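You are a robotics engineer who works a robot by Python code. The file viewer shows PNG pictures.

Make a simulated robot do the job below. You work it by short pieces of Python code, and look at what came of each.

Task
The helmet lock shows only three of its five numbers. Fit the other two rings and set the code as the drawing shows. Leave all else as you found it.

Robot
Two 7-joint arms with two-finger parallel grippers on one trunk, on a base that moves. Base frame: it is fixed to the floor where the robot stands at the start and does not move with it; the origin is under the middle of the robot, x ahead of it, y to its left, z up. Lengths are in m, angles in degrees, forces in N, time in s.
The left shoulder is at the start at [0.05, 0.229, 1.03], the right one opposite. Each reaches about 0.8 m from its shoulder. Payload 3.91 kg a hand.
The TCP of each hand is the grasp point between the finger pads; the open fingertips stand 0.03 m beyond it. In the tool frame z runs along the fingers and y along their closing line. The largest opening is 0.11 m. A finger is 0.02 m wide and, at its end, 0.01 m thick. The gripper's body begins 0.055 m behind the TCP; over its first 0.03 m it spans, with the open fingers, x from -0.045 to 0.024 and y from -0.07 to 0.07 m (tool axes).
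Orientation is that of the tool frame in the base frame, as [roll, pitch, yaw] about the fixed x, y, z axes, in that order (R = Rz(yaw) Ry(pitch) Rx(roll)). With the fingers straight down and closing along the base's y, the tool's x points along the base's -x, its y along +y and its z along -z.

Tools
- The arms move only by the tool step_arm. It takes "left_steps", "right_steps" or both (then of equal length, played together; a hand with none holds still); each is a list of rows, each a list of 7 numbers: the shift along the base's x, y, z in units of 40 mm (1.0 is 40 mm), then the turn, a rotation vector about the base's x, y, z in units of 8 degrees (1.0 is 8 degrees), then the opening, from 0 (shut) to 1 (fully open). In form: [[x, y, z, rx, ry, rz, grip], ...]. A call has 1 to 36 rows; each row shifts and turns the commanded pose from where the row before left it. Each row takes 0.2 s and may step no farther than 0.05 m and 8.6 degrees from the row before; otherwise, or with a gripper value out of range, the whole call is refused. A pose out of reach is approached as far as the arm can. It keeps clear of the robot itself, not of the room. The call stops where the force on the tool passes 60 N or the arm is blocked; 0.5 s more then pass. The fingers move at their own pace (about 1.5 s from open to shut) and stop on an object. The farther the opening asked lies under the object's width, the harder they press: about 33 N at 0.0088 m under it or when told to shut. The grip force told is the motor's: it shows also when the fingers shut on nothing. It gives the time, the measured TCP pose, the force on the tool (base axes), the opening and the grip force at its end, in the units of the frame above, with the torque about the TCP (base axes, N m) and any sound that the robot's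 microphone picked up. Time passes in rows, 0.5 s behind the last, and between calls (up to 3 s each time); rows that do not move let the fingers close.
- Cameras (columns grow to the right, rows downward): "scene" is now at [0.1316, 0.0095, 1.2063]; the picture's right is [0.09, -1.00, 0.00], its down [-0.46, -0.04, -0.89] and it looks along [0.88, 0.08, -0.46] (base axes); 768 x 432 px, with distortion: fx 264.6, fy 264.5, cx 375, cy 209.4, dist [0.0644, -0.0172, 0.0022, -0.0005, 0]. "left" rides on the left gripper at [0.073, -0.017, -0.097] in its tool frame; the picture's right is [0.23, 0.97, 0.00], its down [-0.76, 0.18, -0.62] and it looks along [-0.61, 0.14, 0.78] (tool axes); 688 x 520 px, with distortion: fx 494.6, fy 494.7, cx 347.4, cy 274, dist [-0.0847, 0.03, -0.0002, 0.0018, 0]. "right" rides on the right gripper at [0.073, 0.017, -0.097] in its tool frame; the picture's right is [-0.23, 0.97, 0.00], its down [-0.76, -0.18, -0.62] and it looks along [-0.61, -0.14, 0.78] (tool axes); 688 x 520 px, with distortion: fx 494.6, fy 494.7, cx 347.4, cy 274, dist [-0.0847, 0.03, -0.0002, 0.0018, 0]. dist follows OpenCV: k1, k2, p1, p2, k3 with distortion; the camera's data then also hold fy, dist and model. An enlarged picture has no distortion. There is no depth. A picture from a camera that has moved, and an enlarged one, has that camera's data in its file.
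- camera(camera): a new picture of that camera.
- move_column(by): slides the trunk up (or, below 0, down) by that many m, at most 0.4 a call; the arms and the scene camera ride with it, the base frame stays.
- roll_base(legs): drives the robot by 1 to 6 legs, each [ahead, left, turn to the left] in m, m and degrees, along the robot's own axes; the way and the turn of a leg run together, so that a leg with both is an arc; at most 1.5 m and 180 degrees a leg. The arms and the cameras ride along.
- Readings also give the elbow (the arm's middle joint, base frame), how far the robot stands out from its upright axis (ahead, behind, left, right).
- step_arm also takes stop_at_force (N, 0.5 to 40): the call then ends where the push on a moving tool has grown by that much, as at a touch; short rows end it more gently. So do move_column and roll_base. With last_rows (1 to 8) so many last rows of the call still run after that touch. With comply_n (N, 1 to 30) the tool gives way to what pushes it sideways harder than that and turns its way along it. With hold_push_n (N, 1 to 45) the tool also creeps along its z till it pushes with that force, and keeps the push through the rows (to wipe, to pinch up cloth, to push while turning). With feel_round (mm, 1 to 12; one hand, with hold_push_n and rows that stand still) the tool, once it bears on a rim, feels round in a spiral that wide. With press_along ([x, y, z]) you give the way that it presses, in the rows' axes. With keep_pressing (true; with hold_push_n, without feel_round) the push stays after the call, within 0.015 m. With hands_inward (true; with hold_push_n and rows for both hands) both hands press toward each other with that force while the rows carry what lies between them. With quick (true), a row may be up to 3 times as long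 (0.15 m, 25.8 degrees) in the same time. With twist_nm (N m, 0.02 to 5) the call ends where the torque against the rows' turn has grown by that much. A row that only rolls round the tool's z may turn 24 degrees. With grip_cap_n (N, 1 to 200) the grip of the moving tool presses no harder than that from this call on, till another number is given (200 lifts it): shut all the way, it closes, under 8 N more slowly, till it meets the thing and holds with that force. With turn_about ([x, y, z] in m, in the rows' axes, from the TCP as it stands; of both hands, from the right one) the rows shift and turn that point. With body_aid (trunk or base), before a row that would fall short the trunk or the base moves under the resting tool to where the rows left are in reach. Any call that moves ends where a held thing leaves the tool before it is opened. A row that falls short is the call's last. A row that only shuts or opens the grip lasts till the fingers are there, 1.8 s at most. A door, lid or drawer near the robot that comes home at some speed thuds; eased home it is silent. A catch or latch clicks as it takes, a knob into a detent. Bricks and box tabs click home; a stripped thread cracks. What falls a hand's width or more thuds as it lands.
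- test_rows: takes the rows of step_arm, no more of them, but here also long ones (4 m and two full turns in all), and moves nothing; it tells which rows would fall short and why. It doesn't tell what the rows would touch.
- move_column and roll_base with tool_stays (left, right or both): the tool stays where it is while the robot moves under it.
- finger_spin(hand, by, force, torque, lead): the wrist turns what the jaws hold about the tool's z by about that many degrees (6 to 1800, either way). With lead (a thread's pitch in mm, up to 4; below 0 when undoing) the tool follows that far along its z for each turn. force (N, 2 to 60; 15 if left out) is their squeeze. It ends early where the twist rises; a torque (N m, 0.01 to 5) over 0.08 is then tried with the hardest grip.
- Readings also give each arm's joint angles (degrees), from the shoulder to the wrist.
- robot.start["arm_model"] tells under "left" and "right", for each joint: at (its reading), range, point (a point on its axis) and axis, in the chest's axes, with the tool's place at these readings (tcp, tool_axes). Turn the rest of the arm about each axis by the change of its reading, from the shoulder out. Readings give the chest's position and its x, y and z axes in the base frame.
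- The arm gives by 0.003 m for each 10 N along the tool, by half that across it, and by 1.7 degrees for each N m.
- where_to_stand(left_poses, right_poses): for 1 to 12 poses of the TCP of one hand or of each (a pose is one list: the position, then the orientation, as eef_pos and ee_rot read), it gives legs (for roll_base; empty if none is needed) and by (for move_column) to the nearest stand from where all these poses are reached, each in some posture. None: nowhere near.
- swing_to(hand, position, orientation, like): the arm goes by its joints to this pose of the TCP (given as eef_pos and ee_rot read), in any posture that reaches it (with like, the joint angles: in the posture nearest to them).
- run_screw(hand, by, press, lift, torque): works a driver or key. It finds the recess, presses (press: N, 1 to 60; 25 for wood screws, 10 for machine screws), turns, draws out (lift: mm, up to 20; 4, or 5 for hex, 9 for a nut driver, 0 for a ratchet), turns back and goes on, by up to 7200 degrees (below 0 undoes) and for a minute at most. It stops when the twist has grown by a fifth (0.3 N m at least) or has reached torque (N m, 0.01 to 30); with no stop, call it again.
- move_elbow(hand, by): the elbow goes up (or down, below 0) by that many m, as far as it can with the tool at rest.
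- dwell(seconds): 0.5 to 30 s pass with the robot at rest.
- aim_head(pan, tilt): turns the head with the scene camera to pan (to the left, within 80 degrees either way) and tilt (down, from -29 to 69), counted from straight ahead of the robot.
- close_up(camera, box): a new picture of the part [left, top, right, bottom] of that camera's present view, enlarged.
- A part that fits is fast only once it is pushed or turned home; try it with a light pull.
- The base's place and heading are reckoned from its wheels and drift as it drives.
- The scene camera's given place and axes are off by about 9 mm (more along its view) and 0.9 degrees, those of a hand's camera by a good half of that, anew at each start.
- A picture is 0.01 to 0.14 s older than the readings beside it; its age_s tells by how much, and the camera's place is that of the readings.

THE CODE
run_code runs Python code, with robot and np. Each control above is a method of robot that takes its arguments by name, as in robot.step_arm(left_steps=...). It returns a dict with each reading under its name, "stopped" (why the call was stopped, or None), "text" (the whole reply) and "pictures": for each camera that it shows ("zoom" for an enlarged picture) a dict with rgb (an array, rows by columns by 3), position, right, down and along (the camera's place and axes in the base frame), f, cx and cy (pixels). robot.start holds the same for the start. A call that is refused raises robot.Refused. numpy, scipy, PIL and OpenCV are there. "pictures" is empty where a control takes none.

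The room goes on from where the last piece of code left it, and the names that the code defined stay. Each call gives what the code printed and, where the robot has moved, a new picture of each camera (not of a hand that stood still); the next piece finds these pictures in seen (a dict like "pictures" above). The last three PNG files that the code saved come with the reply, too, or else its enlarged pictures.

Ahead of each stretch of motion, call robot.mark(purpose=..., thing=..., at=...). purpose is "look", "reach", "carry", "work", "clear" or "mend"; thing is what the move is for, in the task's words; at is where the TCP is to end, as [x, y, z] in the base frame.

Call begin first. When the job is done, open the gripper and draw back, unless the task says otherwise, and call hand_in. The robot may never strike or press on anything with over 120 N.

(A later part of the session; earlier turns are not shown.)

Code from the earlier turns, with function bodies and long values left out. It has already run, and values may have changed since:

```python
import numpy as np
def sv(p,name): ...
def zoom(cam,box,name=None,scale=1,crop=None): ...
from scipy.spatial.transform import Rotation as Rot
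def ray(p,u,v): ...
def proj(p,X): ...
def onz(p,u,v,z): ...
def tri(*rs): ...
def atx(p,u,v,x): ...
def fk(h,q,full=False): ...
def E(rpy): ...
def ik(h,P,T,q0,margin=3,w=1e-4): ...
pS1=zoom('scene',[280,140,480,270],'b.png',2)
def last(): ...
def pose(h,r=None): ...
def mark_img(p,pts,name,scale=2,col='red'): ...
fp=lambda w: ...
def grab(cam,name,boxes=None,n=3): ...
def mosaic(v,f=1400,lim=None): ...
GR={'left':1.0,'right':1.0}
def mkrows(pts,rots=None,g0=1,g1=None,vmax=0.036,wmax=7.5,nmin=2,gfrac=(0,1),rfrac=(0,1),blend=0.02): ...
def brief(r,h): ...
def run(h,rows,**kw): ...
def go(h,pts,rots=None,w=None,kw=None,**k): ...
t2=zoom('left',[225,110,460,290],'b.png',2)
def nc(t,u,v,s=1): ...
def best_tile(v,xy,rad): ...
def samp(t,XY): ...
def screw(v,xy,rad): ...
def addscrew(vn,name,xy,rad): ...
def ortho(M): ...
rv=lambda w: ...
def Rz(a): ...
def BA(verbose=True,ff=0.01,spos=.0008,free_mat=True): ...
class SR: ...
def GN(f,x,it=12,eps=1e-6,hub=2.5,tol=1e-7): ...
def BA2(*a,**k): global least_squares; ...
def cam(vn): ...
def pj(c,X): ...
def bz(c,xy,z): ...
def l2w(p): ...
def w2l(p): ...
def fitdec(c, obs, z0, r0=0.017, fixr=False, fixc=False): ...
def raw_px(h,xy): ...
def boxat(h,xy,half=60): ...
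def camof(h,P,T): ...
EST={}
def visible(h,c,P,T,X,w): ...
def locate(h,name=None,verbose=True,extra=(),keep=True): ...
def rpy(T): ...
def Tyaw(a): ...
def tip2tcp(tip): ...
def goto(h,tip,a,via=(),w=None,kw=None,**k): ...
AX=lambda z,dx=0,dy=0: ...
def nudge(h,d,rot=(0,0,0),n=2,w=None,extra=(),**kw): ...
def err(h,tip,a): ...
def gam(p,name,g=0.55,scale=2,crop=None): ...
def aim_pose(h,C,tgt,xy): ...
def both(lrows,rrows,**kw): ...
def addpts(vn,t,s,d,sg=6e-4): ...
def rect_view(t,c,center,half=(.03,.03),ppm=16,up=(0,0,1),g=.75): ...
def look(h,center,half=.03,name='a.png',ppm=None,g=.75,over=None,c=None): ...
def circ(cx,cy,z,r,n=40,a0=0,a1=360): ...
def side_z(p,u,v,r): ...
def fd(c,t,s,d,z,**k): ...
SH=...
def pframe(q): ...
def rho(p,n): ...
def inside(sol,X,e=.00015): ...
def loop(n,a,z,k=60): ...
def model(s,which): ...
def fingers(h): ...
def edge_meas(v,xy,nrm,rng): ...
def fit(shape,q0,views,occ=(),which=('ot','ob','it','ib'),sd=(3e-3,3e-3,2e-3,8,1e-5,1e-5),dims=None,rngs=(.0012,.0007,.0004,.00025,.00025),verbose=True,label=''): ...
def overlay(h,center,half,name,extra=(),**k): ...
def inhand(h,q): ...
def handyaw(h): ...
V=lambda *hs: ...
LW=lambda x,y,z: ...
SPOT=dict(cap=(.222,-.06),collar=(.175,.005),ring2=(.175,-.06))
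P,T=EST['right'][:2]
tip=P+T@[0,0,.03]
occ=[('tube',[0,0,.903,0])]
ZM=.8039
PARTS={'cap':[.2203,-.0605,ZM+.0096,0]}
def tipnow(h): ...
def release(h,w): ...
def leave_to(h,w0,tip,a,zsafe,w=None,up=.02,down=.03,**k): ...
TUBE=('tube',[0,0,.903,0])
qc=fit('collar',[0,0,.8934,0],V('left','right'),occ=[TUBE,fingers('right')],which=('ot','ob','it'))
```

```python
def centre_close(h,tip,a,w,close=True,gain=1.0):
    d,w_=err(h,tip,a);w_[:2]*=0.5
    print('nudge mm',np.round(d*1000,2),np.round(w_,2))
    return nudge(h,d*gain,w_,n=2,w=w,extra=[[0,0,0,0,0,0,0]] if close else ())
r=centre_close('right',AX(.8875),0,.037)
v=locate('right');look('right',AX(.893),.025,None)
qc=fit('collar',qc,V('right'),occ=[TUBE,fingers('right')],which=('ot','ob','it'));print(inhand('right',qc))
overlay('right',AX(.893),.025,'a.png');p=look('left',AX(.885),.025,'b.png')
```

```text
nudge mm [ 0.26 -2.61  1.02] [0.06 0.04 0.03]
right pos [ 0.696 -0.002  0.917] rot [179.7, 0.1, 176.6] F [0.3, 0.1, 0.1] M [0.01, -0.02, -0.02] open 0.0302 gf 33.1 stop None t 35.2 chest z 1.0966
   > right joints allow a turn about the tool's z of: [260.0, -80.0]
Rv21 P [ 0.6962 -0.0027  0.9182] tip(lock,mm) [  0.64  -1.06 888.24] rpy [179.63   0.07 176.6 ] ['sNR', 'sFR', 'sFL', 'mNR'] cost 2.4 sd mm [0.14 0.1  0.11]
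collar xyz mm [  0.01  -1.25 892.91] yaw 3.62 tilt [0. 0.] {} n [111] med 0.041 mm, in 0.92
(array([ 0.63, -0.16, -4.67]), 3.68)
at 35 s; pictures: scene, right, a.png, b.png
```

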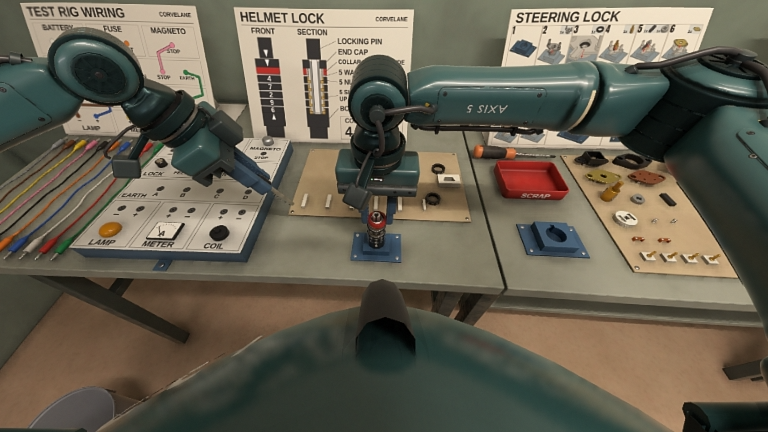

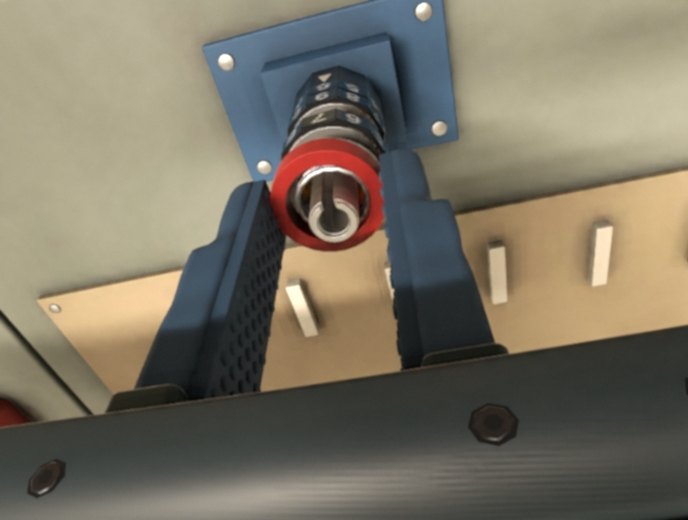

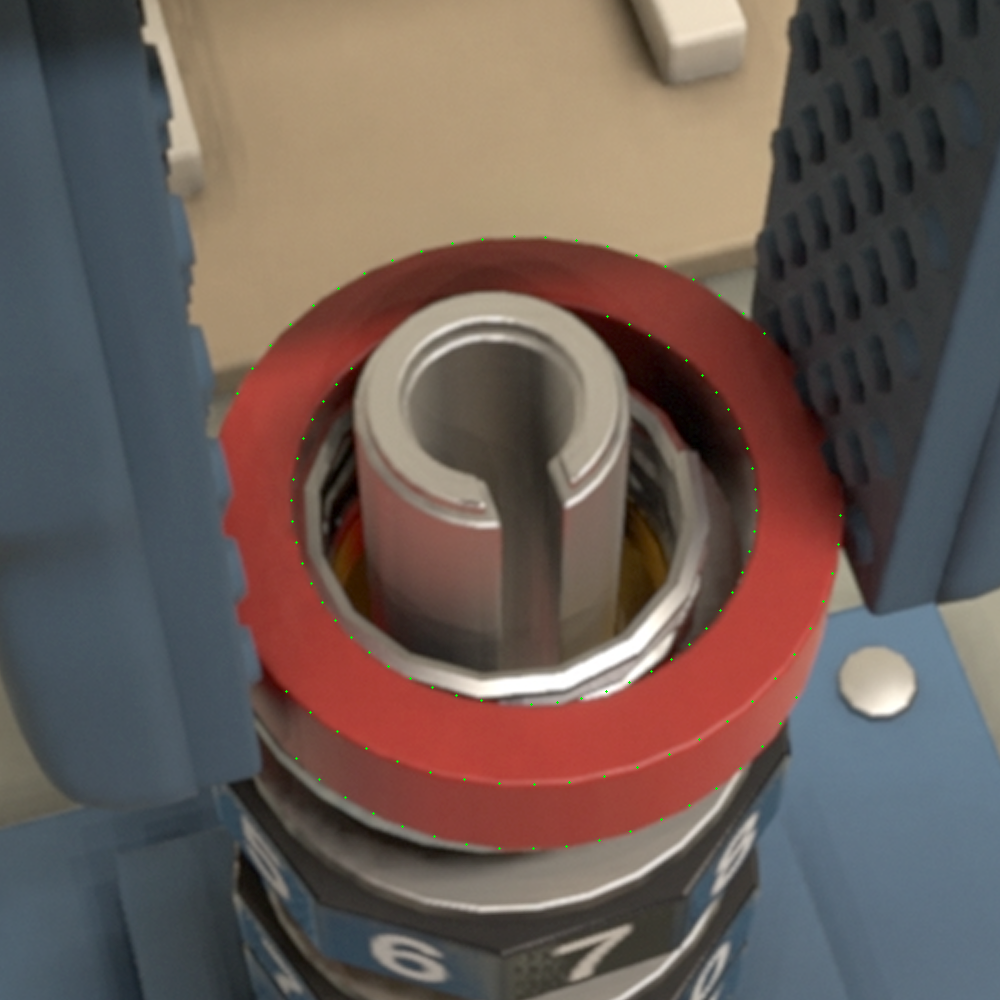

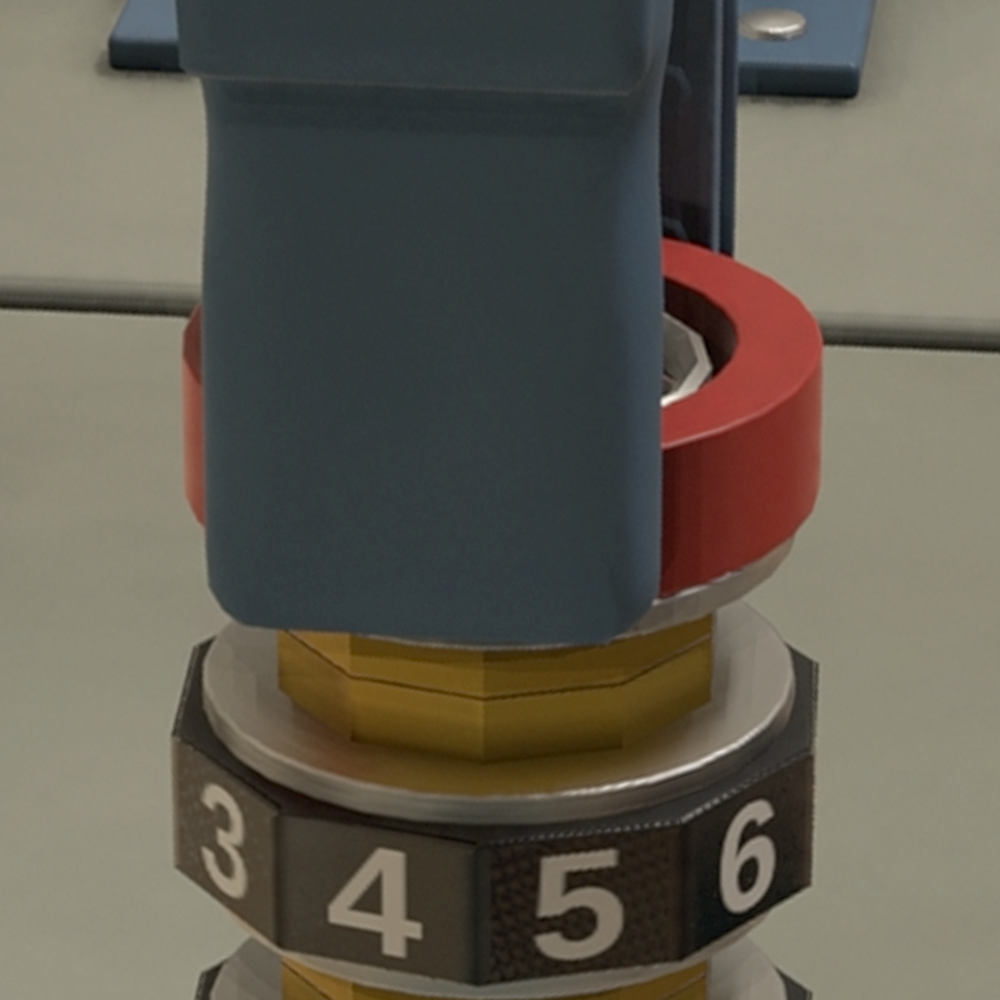

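```python
def carry(h,tip,a,zsafe,lift,up=.02,down=.02,first=(0,0,0),vmax=.036,slow=.005):
    """slow straight lift off the stack, then a flowing path to tip"""
    P,T=EST[h][:2];t0=tipnow(h);tip=np.array(tip);Tt=Tyaw(a);g=GR[h]
    n=max(1,int(np.ceil(lift/slow)));st_=np.linspace(.5,1.3,n);st_=st_/st_.sum()*lift
    rows=[[*map(float,(np.array(first)*(i==0)+[0,0,s])/.04),0,0,0,g] for i,s in enumerate(st_)] if lift else []
    t1=t0+first+np.array([0,0,lift])
    via=[np.r_[t1[:2],max(zsafe,t1[2]+2*up)],np.r_[tip[:2],max(zsafe,tip[2]+2*down)],tip]
    via[1][2]=via[1][2] if tip[2]>t1[2] else max(tip[2]+2*down,min(via[1][2],via[0][2]))
    Pn=P+first+np.array([0,0,lift])
    rows+=mkrows([tip2tcp(p)-Pn for p in via],np.degrees(Rot.from_matrix(Tt@T.T).as_rotvec()),g,g,blend=[via[0][2]-t1[2]-up*.5,via[1][2]-tip[2]-down*.5],rfrac=(.1,.8),vmax=vmax)
    r=run(h,rows);EST[h]=(tip2tcp(tip),Tt,None) if not r['stopped'] else (*pose(h),None);return r
def touch(h,gap,f=2.5,step=.0008,extra=.003):
    first=max(0,gap-.003);n=int(np.ceil((gap-first+extra)/step))
    rows=([[0,0,-first/.04,0,0,0,GR[h]]] if first>0 else [])+[[0,0,-step/.04,0,0,0,GR[h]]]*n
    return run(h,rows,stop_at_force=f)
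robot.mark(purpose='carry',thing='collar',at=list(tip2tcp(LW(*SPOT['collar'],.8065))))
r=carry('right',LW(*SPOT['collar'],.8105),0,.92,.022,up=.008,first=(0,.0005,0))
v=locate('right')
r=touch('right',tipnow('right')[2]-.8065)
v=locate('right')
p=look('right',LW(*SPOT['collar'],.81),.03,'a.png');p=look('left',AX(.885),.025,'b.png')
```

```text
right pos [ 0.8695 -0.0086  0.8405] rot [-180.0, -0.1, 176.6] F [-0.2, 0.1, 0.4] M [0.01, -0.01, 0.01] open 0.0301 gf 33.2 stop None t 38.9 chest z 1.0966
   > right joints allow a turn about the tool's z of: [300.0, -40.0]
Rv22 P [ 0.8694 -0.0086  0.8404] tip(lock,mm) [173.87   2.91 810.38] rpy [180.04  -0.12 176.64] [] cost 0.3 sd mm [0.57 0.57 0.57]
right pos [ 0.8706 -0.008   0.8378] rot [-180.0, -0.1, 176.6] F [-0.4, -0.3, 0.8] M [-0.01, -0.04, -0.02] open 0.0301 gf 33.0 stop stopped in row 7 (right hand): the force on the tool changed by as much as was asked; the commanded pose now lies on the row's line, as far along as the tool got t 40.7 chest z 1.0966
   > right joints allow a turn about the tool's z of: [300.0, -40.0]
   > stopped in row 7 (right hand): the force on the tool changed by as much as was asked; the commanded pose now lies on the row's line, as far along as the tool got
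Rv23 P [ 0.87   -0.0081  0.8385] tip(lock,mm) [174.4    3.47 808.49] rpy [180.06  -0.11 176.65] [] cost 1.8 sd mm [0.57 0.57 0.57]
at 41 s; pictures: scene, right, a.png, b.png
```

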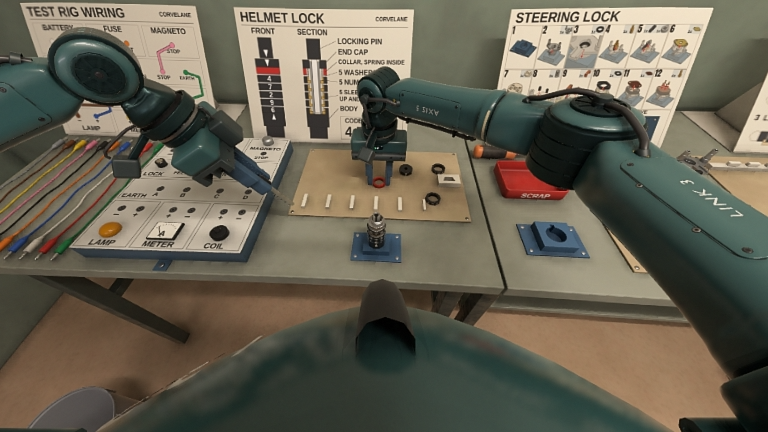

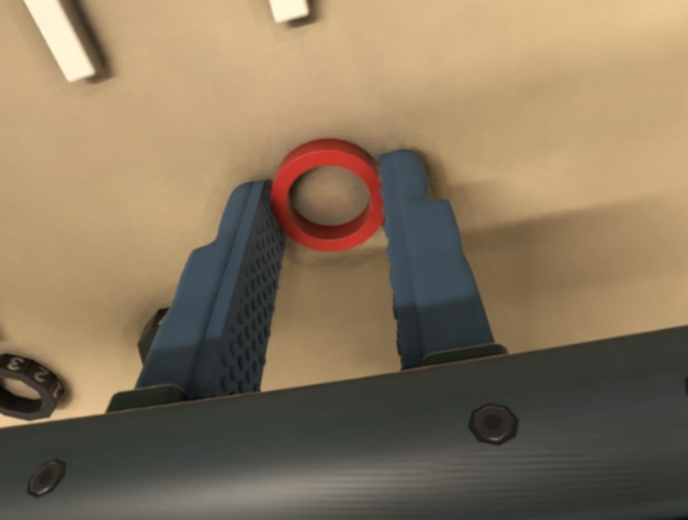

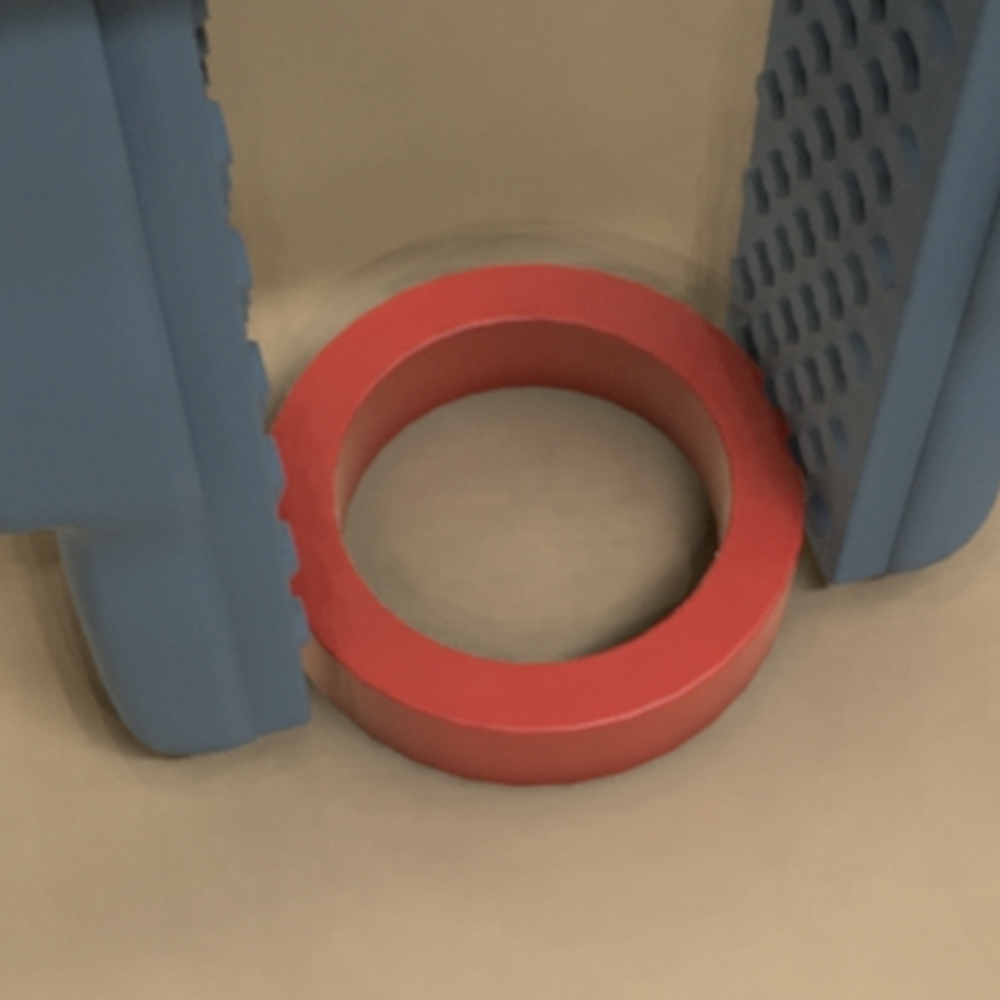

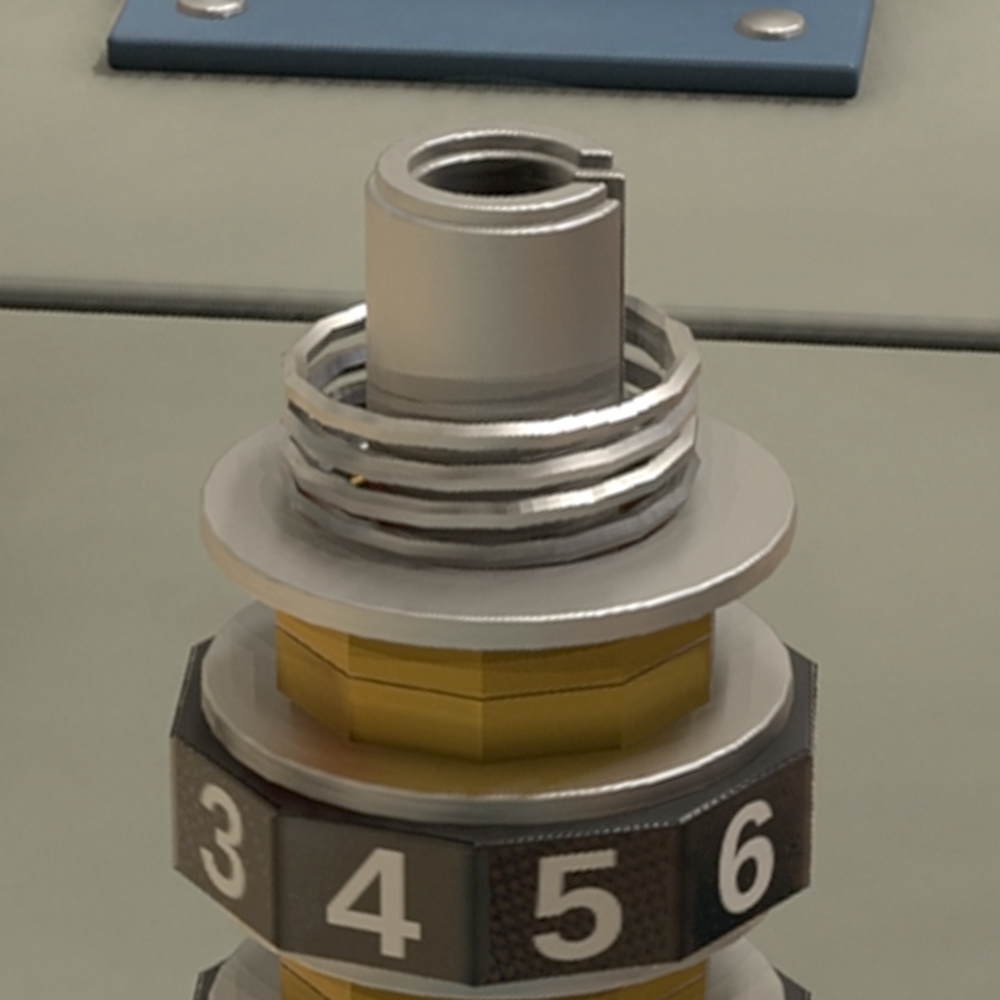

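```python
ZM=.8046
PARTS['collar']=[.1738,.0033,ZM+.0077,0];PARTS['cap'][2]=ZM+.0096
robot.mark(purpose='clear',thing='collar',at=list(EST['right'][0]))
release('right',.043)
robot.mark(purpose='reach',thing='top washer with the spring',at=list(tip2tcp(AX(.8812))))
r=leave_to('right',None,AX(.8812),0,.93,up=.012,down=.022)
v=locate('right');vL=locate('left')
look('right',AX(.888),.025,None);look('left',AX(.885),.025,None)
SPR=('spring',[0,0,.8935,0])
qw=fit('washer',[0,0,.8857,0],V('left','right'),occ=[TUBE,SPR,fingers('right')],which=('ot','ob'),dims=dict(ao=3e-4,H=3e-4),rngs=(.0007,.0004,.00025,.00025));print(inhand('right',qw))
overlay('right',AX(.888),.025,'a.png');overlay('left',AX(.885),.025,'b.png')
```

```text
right pos [ 0.8706 -0.0089  0.8367] rot [-180.0, -0.1, 176.6] F [-0.5, -0.5, 0.2] M [0.03, 0.03, -0.02] open 0.0431 gf 0.1 stop None t 41.3 chest z 1.0966
   > right joints allow a turn about the tool's z of: [300.0, -40.0]
right pos [ 0.6978 -0.0002  0.9103] rot [-179.9, -0.1, 176.6] F [-0.5, -0.4, -0.9] M [0.0, -0.02, -0.06] open 0.0431 gf 0.1 stop None t 44.4 chest z 1.0966
   > right joints allow a turn about the tool's z of: [260.0, -80.0]
Rv24 P [ 0.6973 -0.0012  0.9099] tip(lock,mm) [  1.57   0.23 879.93] rpy [180.16  -0.09 176.61] ['sNR', 'sFR', 'sFL', 'mNR'] cost 4.3 sd mm [0.13 0.09 0.1 ]
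Lv25 P [0.7329 0.1958 0.9592] tip(lock,mm) [ 30.78 187.   932.23] rpy [179.84  25.82 108.95] ['sNR', 'sNL', 'sFL', 'mNR', 'mNL', 'mFL'] cost 2.5 sd mm [0.15 0.13 0.15]
washer xyz mm [ -0.15   0.05 885.21] yaw -0.02 tilt [0. 0.] {'ao': 14.84, 'H': 1.42} n [24, 64] med 0.059 mm, in 0.67
(array([ 1.73, -0.19, -5.29]), 0.03)
at 44 s; pictures: scene, right, a.png, b.png
```

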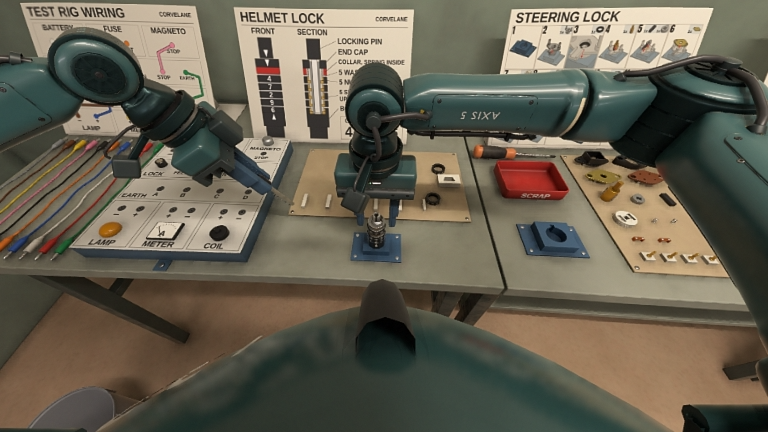

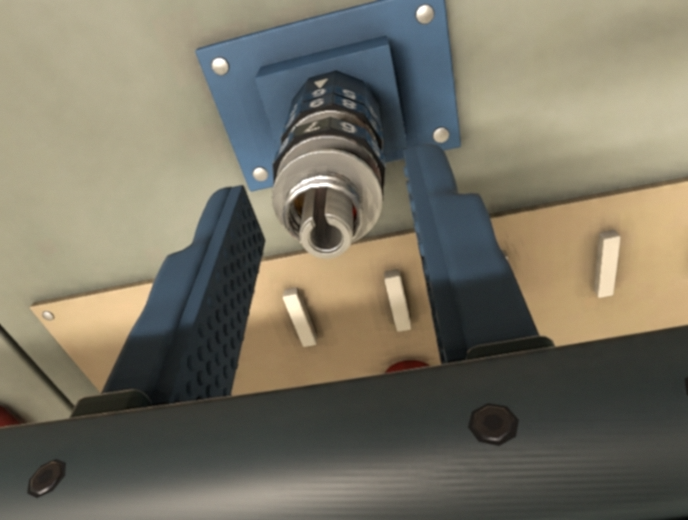

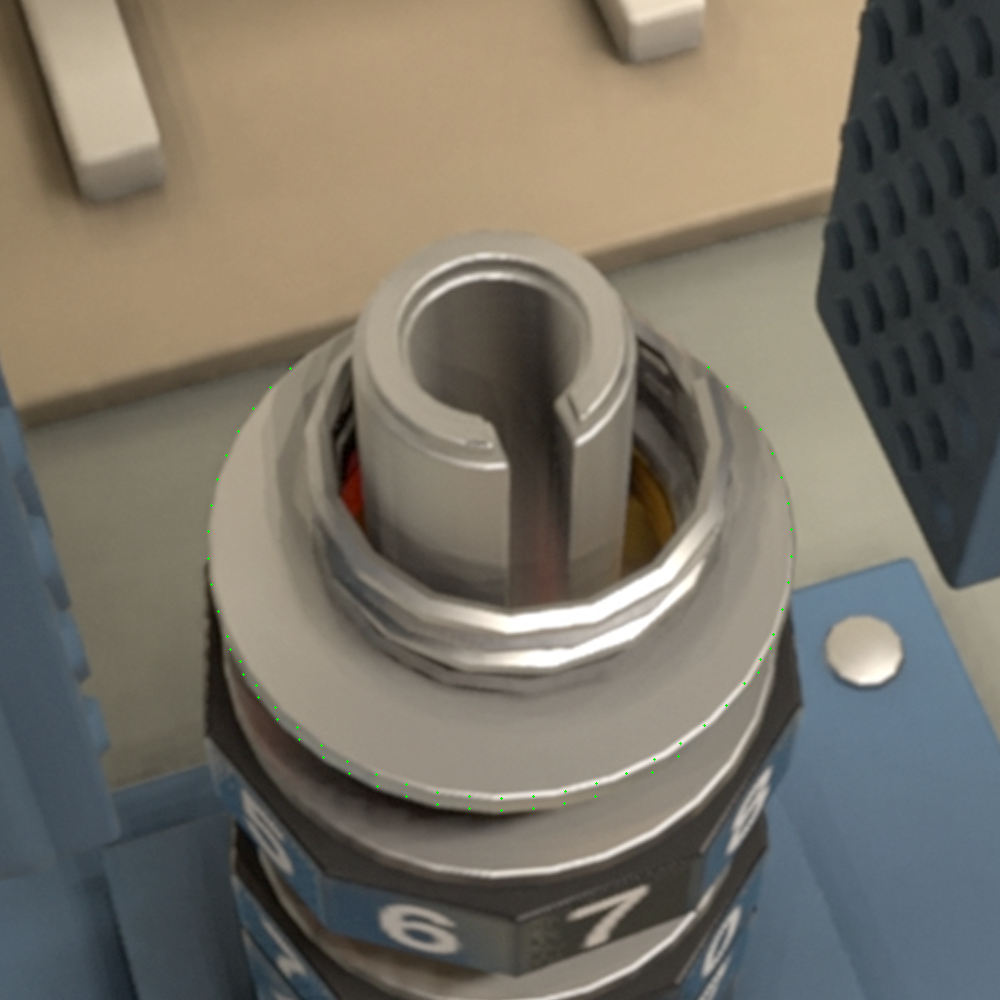

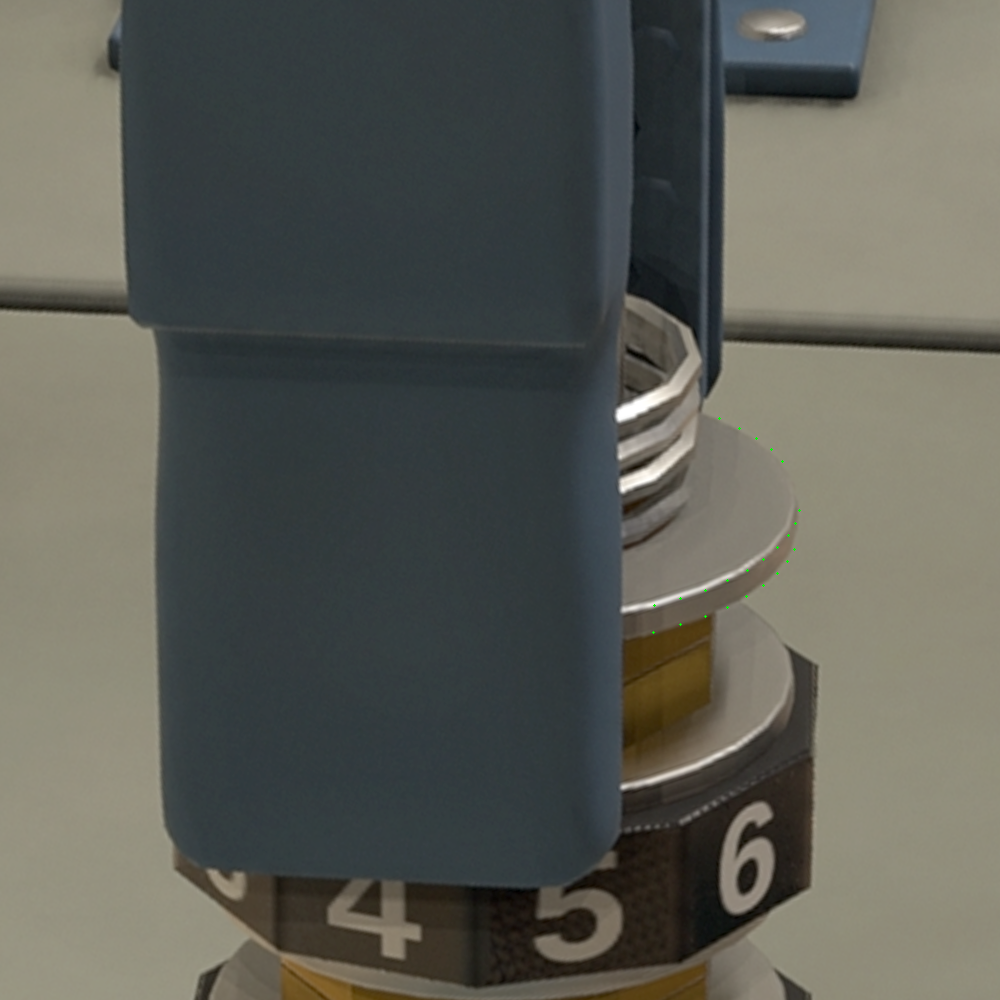

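```python
SH['washer'].update(ao=.01485,H=.0015)
def slow(h,d,rot=(0,0,0),w=None,close=False,step=.0005,**kw):
    n=max(2,int(np.ceil(np.linalg.norm(d)/step)),int(np.ceil(np.linalg.norm(rot)/1.0)));n=min(n,10)
    print('nudge mm',np.round(np.array(d)*1000,2),np.round(rot,2))
    P0=tipnow(h);r=nudge(h,d,rot,n=n,w=w,extra=[[0,0,0,0,0,0,0]] if close else (),**kw);return r
P0=tipnow('right');d=AX(.8812)-P0
r=slow('right',d,w=.035,close=True)
v=locate('right');print('moved',(tipnow('right')-P0)*1000)
look('right',AX(.888),.025,None);look('left',AX(.885),.025,None)
qw=fit('washer',qw,V('left','right'),occ=[TUBE,SPR,fingers('right')],which=('ot','ob'),rngs=(.0007,.0004,.00025,.00025));print(inhand('right',qw))
overlay('right',AX(.888),.025,'a.png');overlay('left',AX(.885),.025,'b.png')
p=look('left',LW(.119,.053,.808),.03,'c.png');pbar=p
```

```text
nudge mm [-1.58 -0.14  1.27] [0 0 0]
right pos [ 0.6957 -0.0031  0.9116] rot [-180.0, -0.1, 176.6] F [-1.2, 0.7, 0.6] M [0.02, -0.05, -0.02] open 0.0285 gf 33.3 stop None t 46.1 chest z 1.0966
   > right joints allow a turn about the tool's z of: [260.0, -80.0]
Rv26 P [ 0.6957 -0.0022  0.9119] tip(lock,mm) [  0.04  -0.94 881.88] rpy [180.16  -0.1  176.64] ['sNR', 'sNL', 'sFR', 'sFL', 'mNR'] cost 3.4 sd mm [0.12 0.09 0.09]
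moved [-1.5904 -1.0711  1.9503]
washer xyz mm [  0.26  -0.78 884.81] yaw -0.72 tilt [-0.  0.] {} n [21, 40] med 0.065 mm, in 0.69
(array([-0.22,  0.15, -2.94]), -0.7)
at 46 s; pictures: scene, right, a.png, b.png, c.png
```

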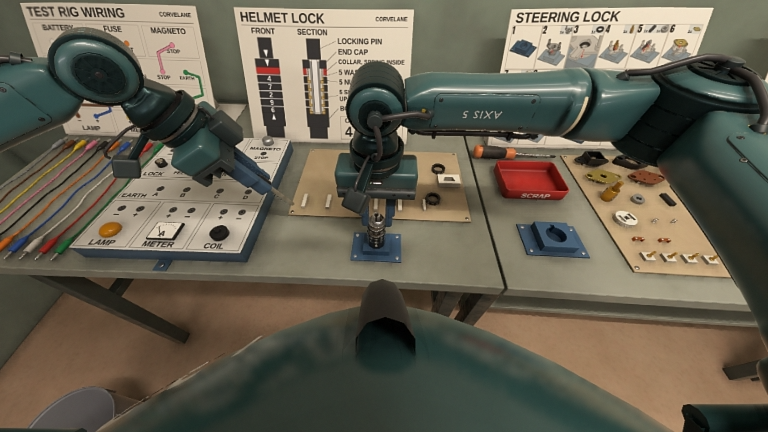

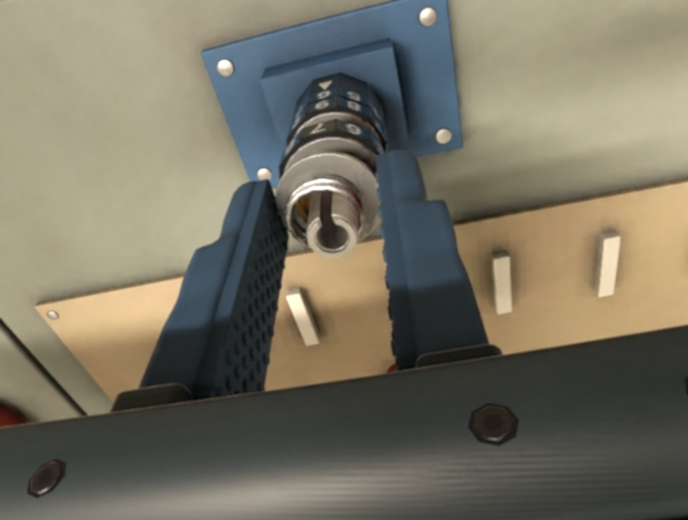

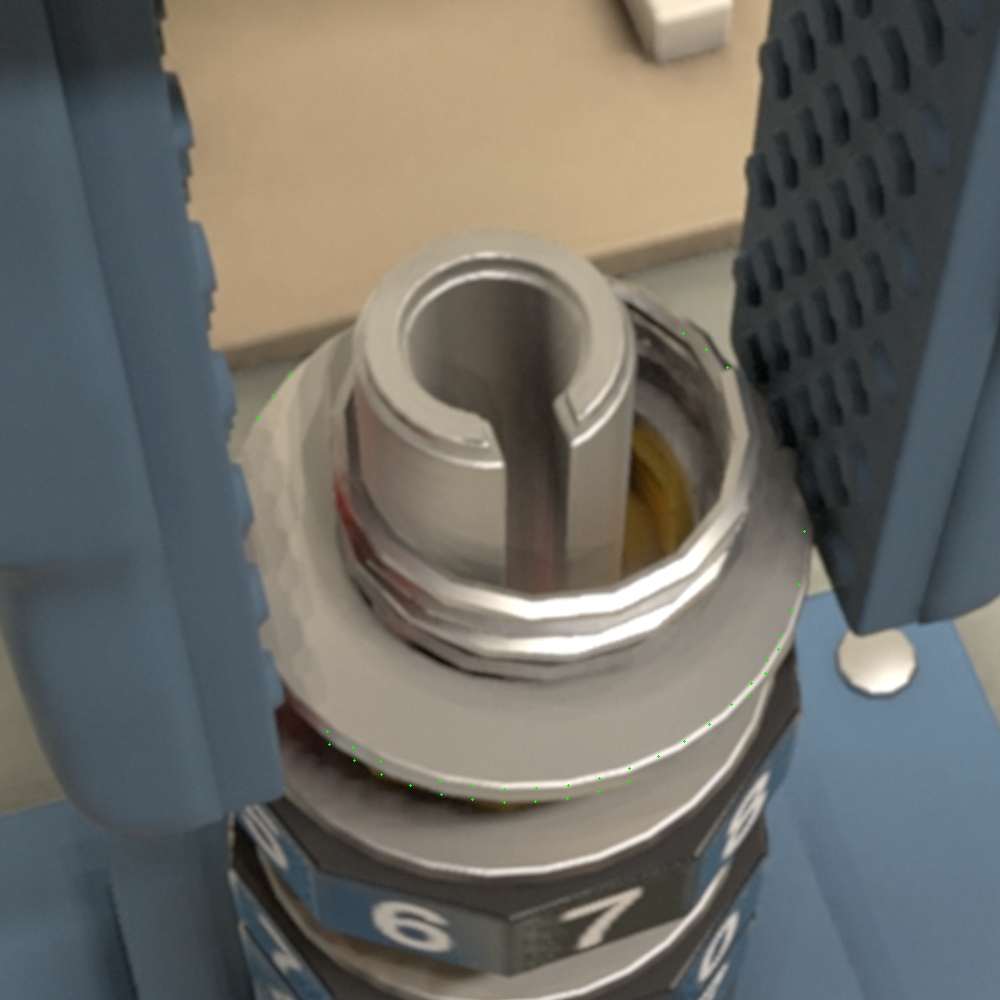

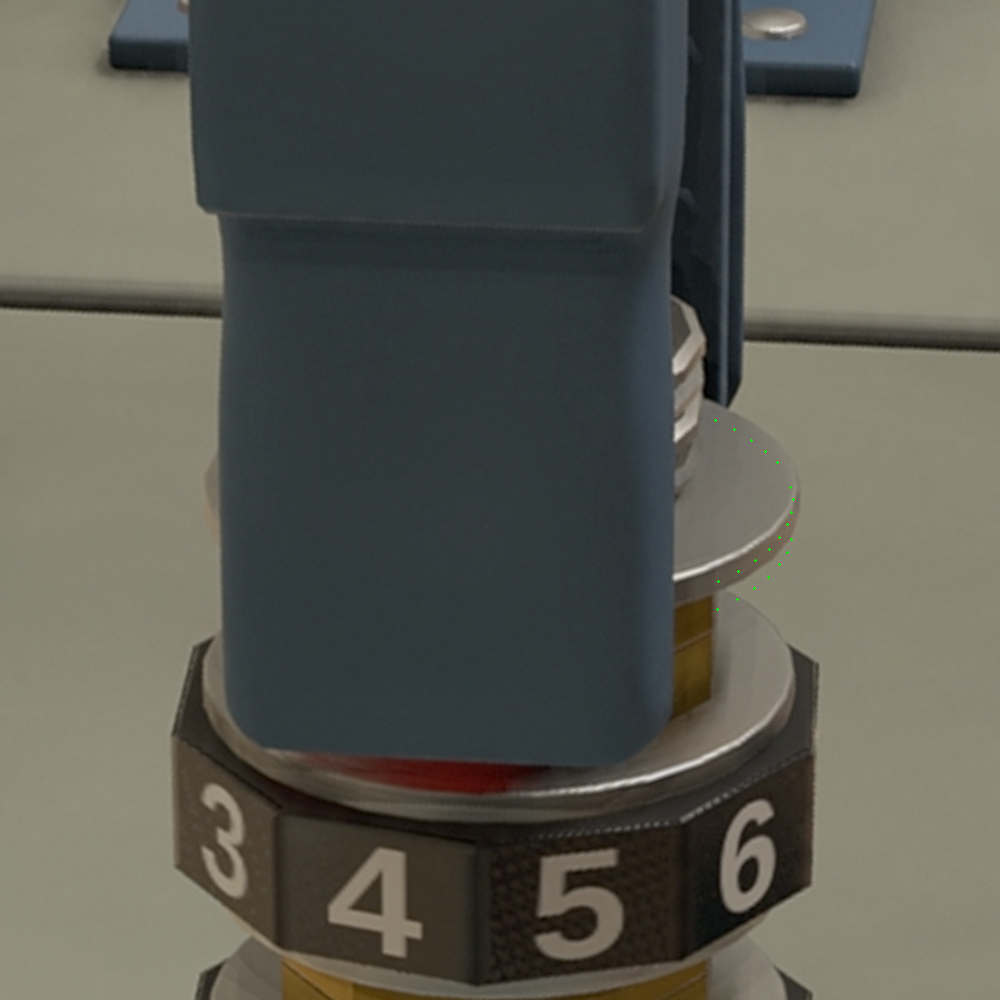

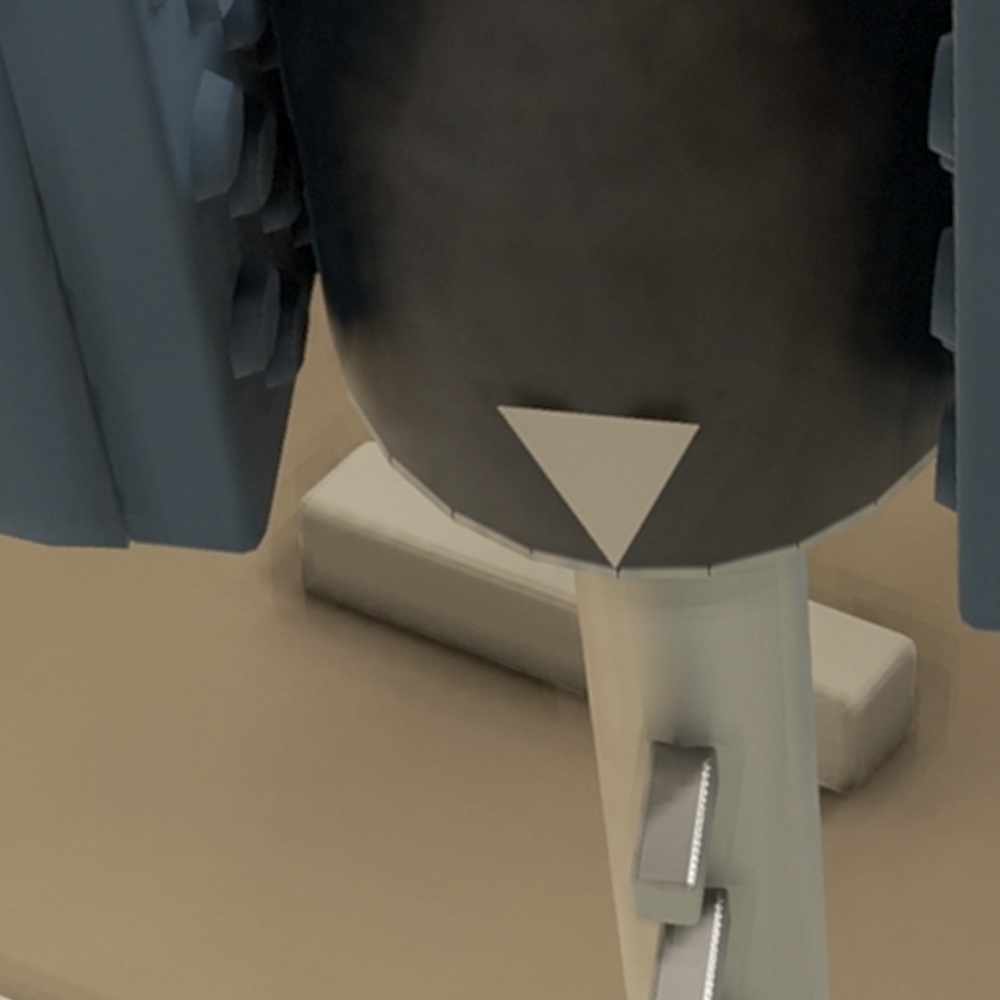

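```python
ZB=.8105
cs=np.array([w2l(bz(cam('L2'),nc(t2,u,v,2),ZB))[0] for u,v in[(576,606),(640,617),(513,862),(575,874)]]);print(cs*1000,cs.mean(0)*1000)
cs5=np.array([w2l(bz(cam('S1'),nc(pS1,u,v,2),ZB))[0] for u,v in[(890,470),(914,470),(890,386),(912,386)]]);print(cs5.mean(0)*1000)
BAR4=cs.mean(0)[:2];BAR5=BAR4+[0,-.053]
tipz=ZB-(.8855-.0015-.8819)
print(tipz)
robot.mark(purpose='carry',thing='top washer with the spring',at=list(tip2tcp(LW(*BAR4,tipz))))
r=carry('right',LW(*BAR4,tipz+.004),0,.92,.026,up=.006,first=(0,.001,0),vmax=.025)
v=locate('right',verbose=2)
p=look('right',LW(*BAR4,.815),.03,'a.png');p=look('left',AX(.885),.025,'b.png')
p=zoom('scene',[360,198,394,228]);gam(p,'c.png',g=.8)
```

```text
[[ 89.1362   3.3306 810.5   ]
 [ 88.8822  10.854  810.5   ]
 [127.0361   3.3001 810.5   ]
 [127.098   11.1451 810.5   ]] [108.0381   7.1574 810.5   ]
[108.5856 -45.8437 810.5   ]
0.8084
right pos [0.8046 0.0009 0.843 ] rot [-179.8, 0.1, 176.8] F [-0.1, -0.6, -0.3] M [0.04, -0.03, -0.02] open 0.0285 gf 33.1 stop None t 50.0 chest z 1.0966
   > right joints allow a turn about the tool's z of: [280.0, -60.0]
Rv27 P [0.8047 0.001  0.8427] tip(lock,mm) [108.82   8.67 812.65] rpy [180.16   0.12 176.75] [] cost 0.6 sd mm [0.57 0.57 0.57]
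at 50 s; pictures: scene, right, a.png, b.png, c.png
```

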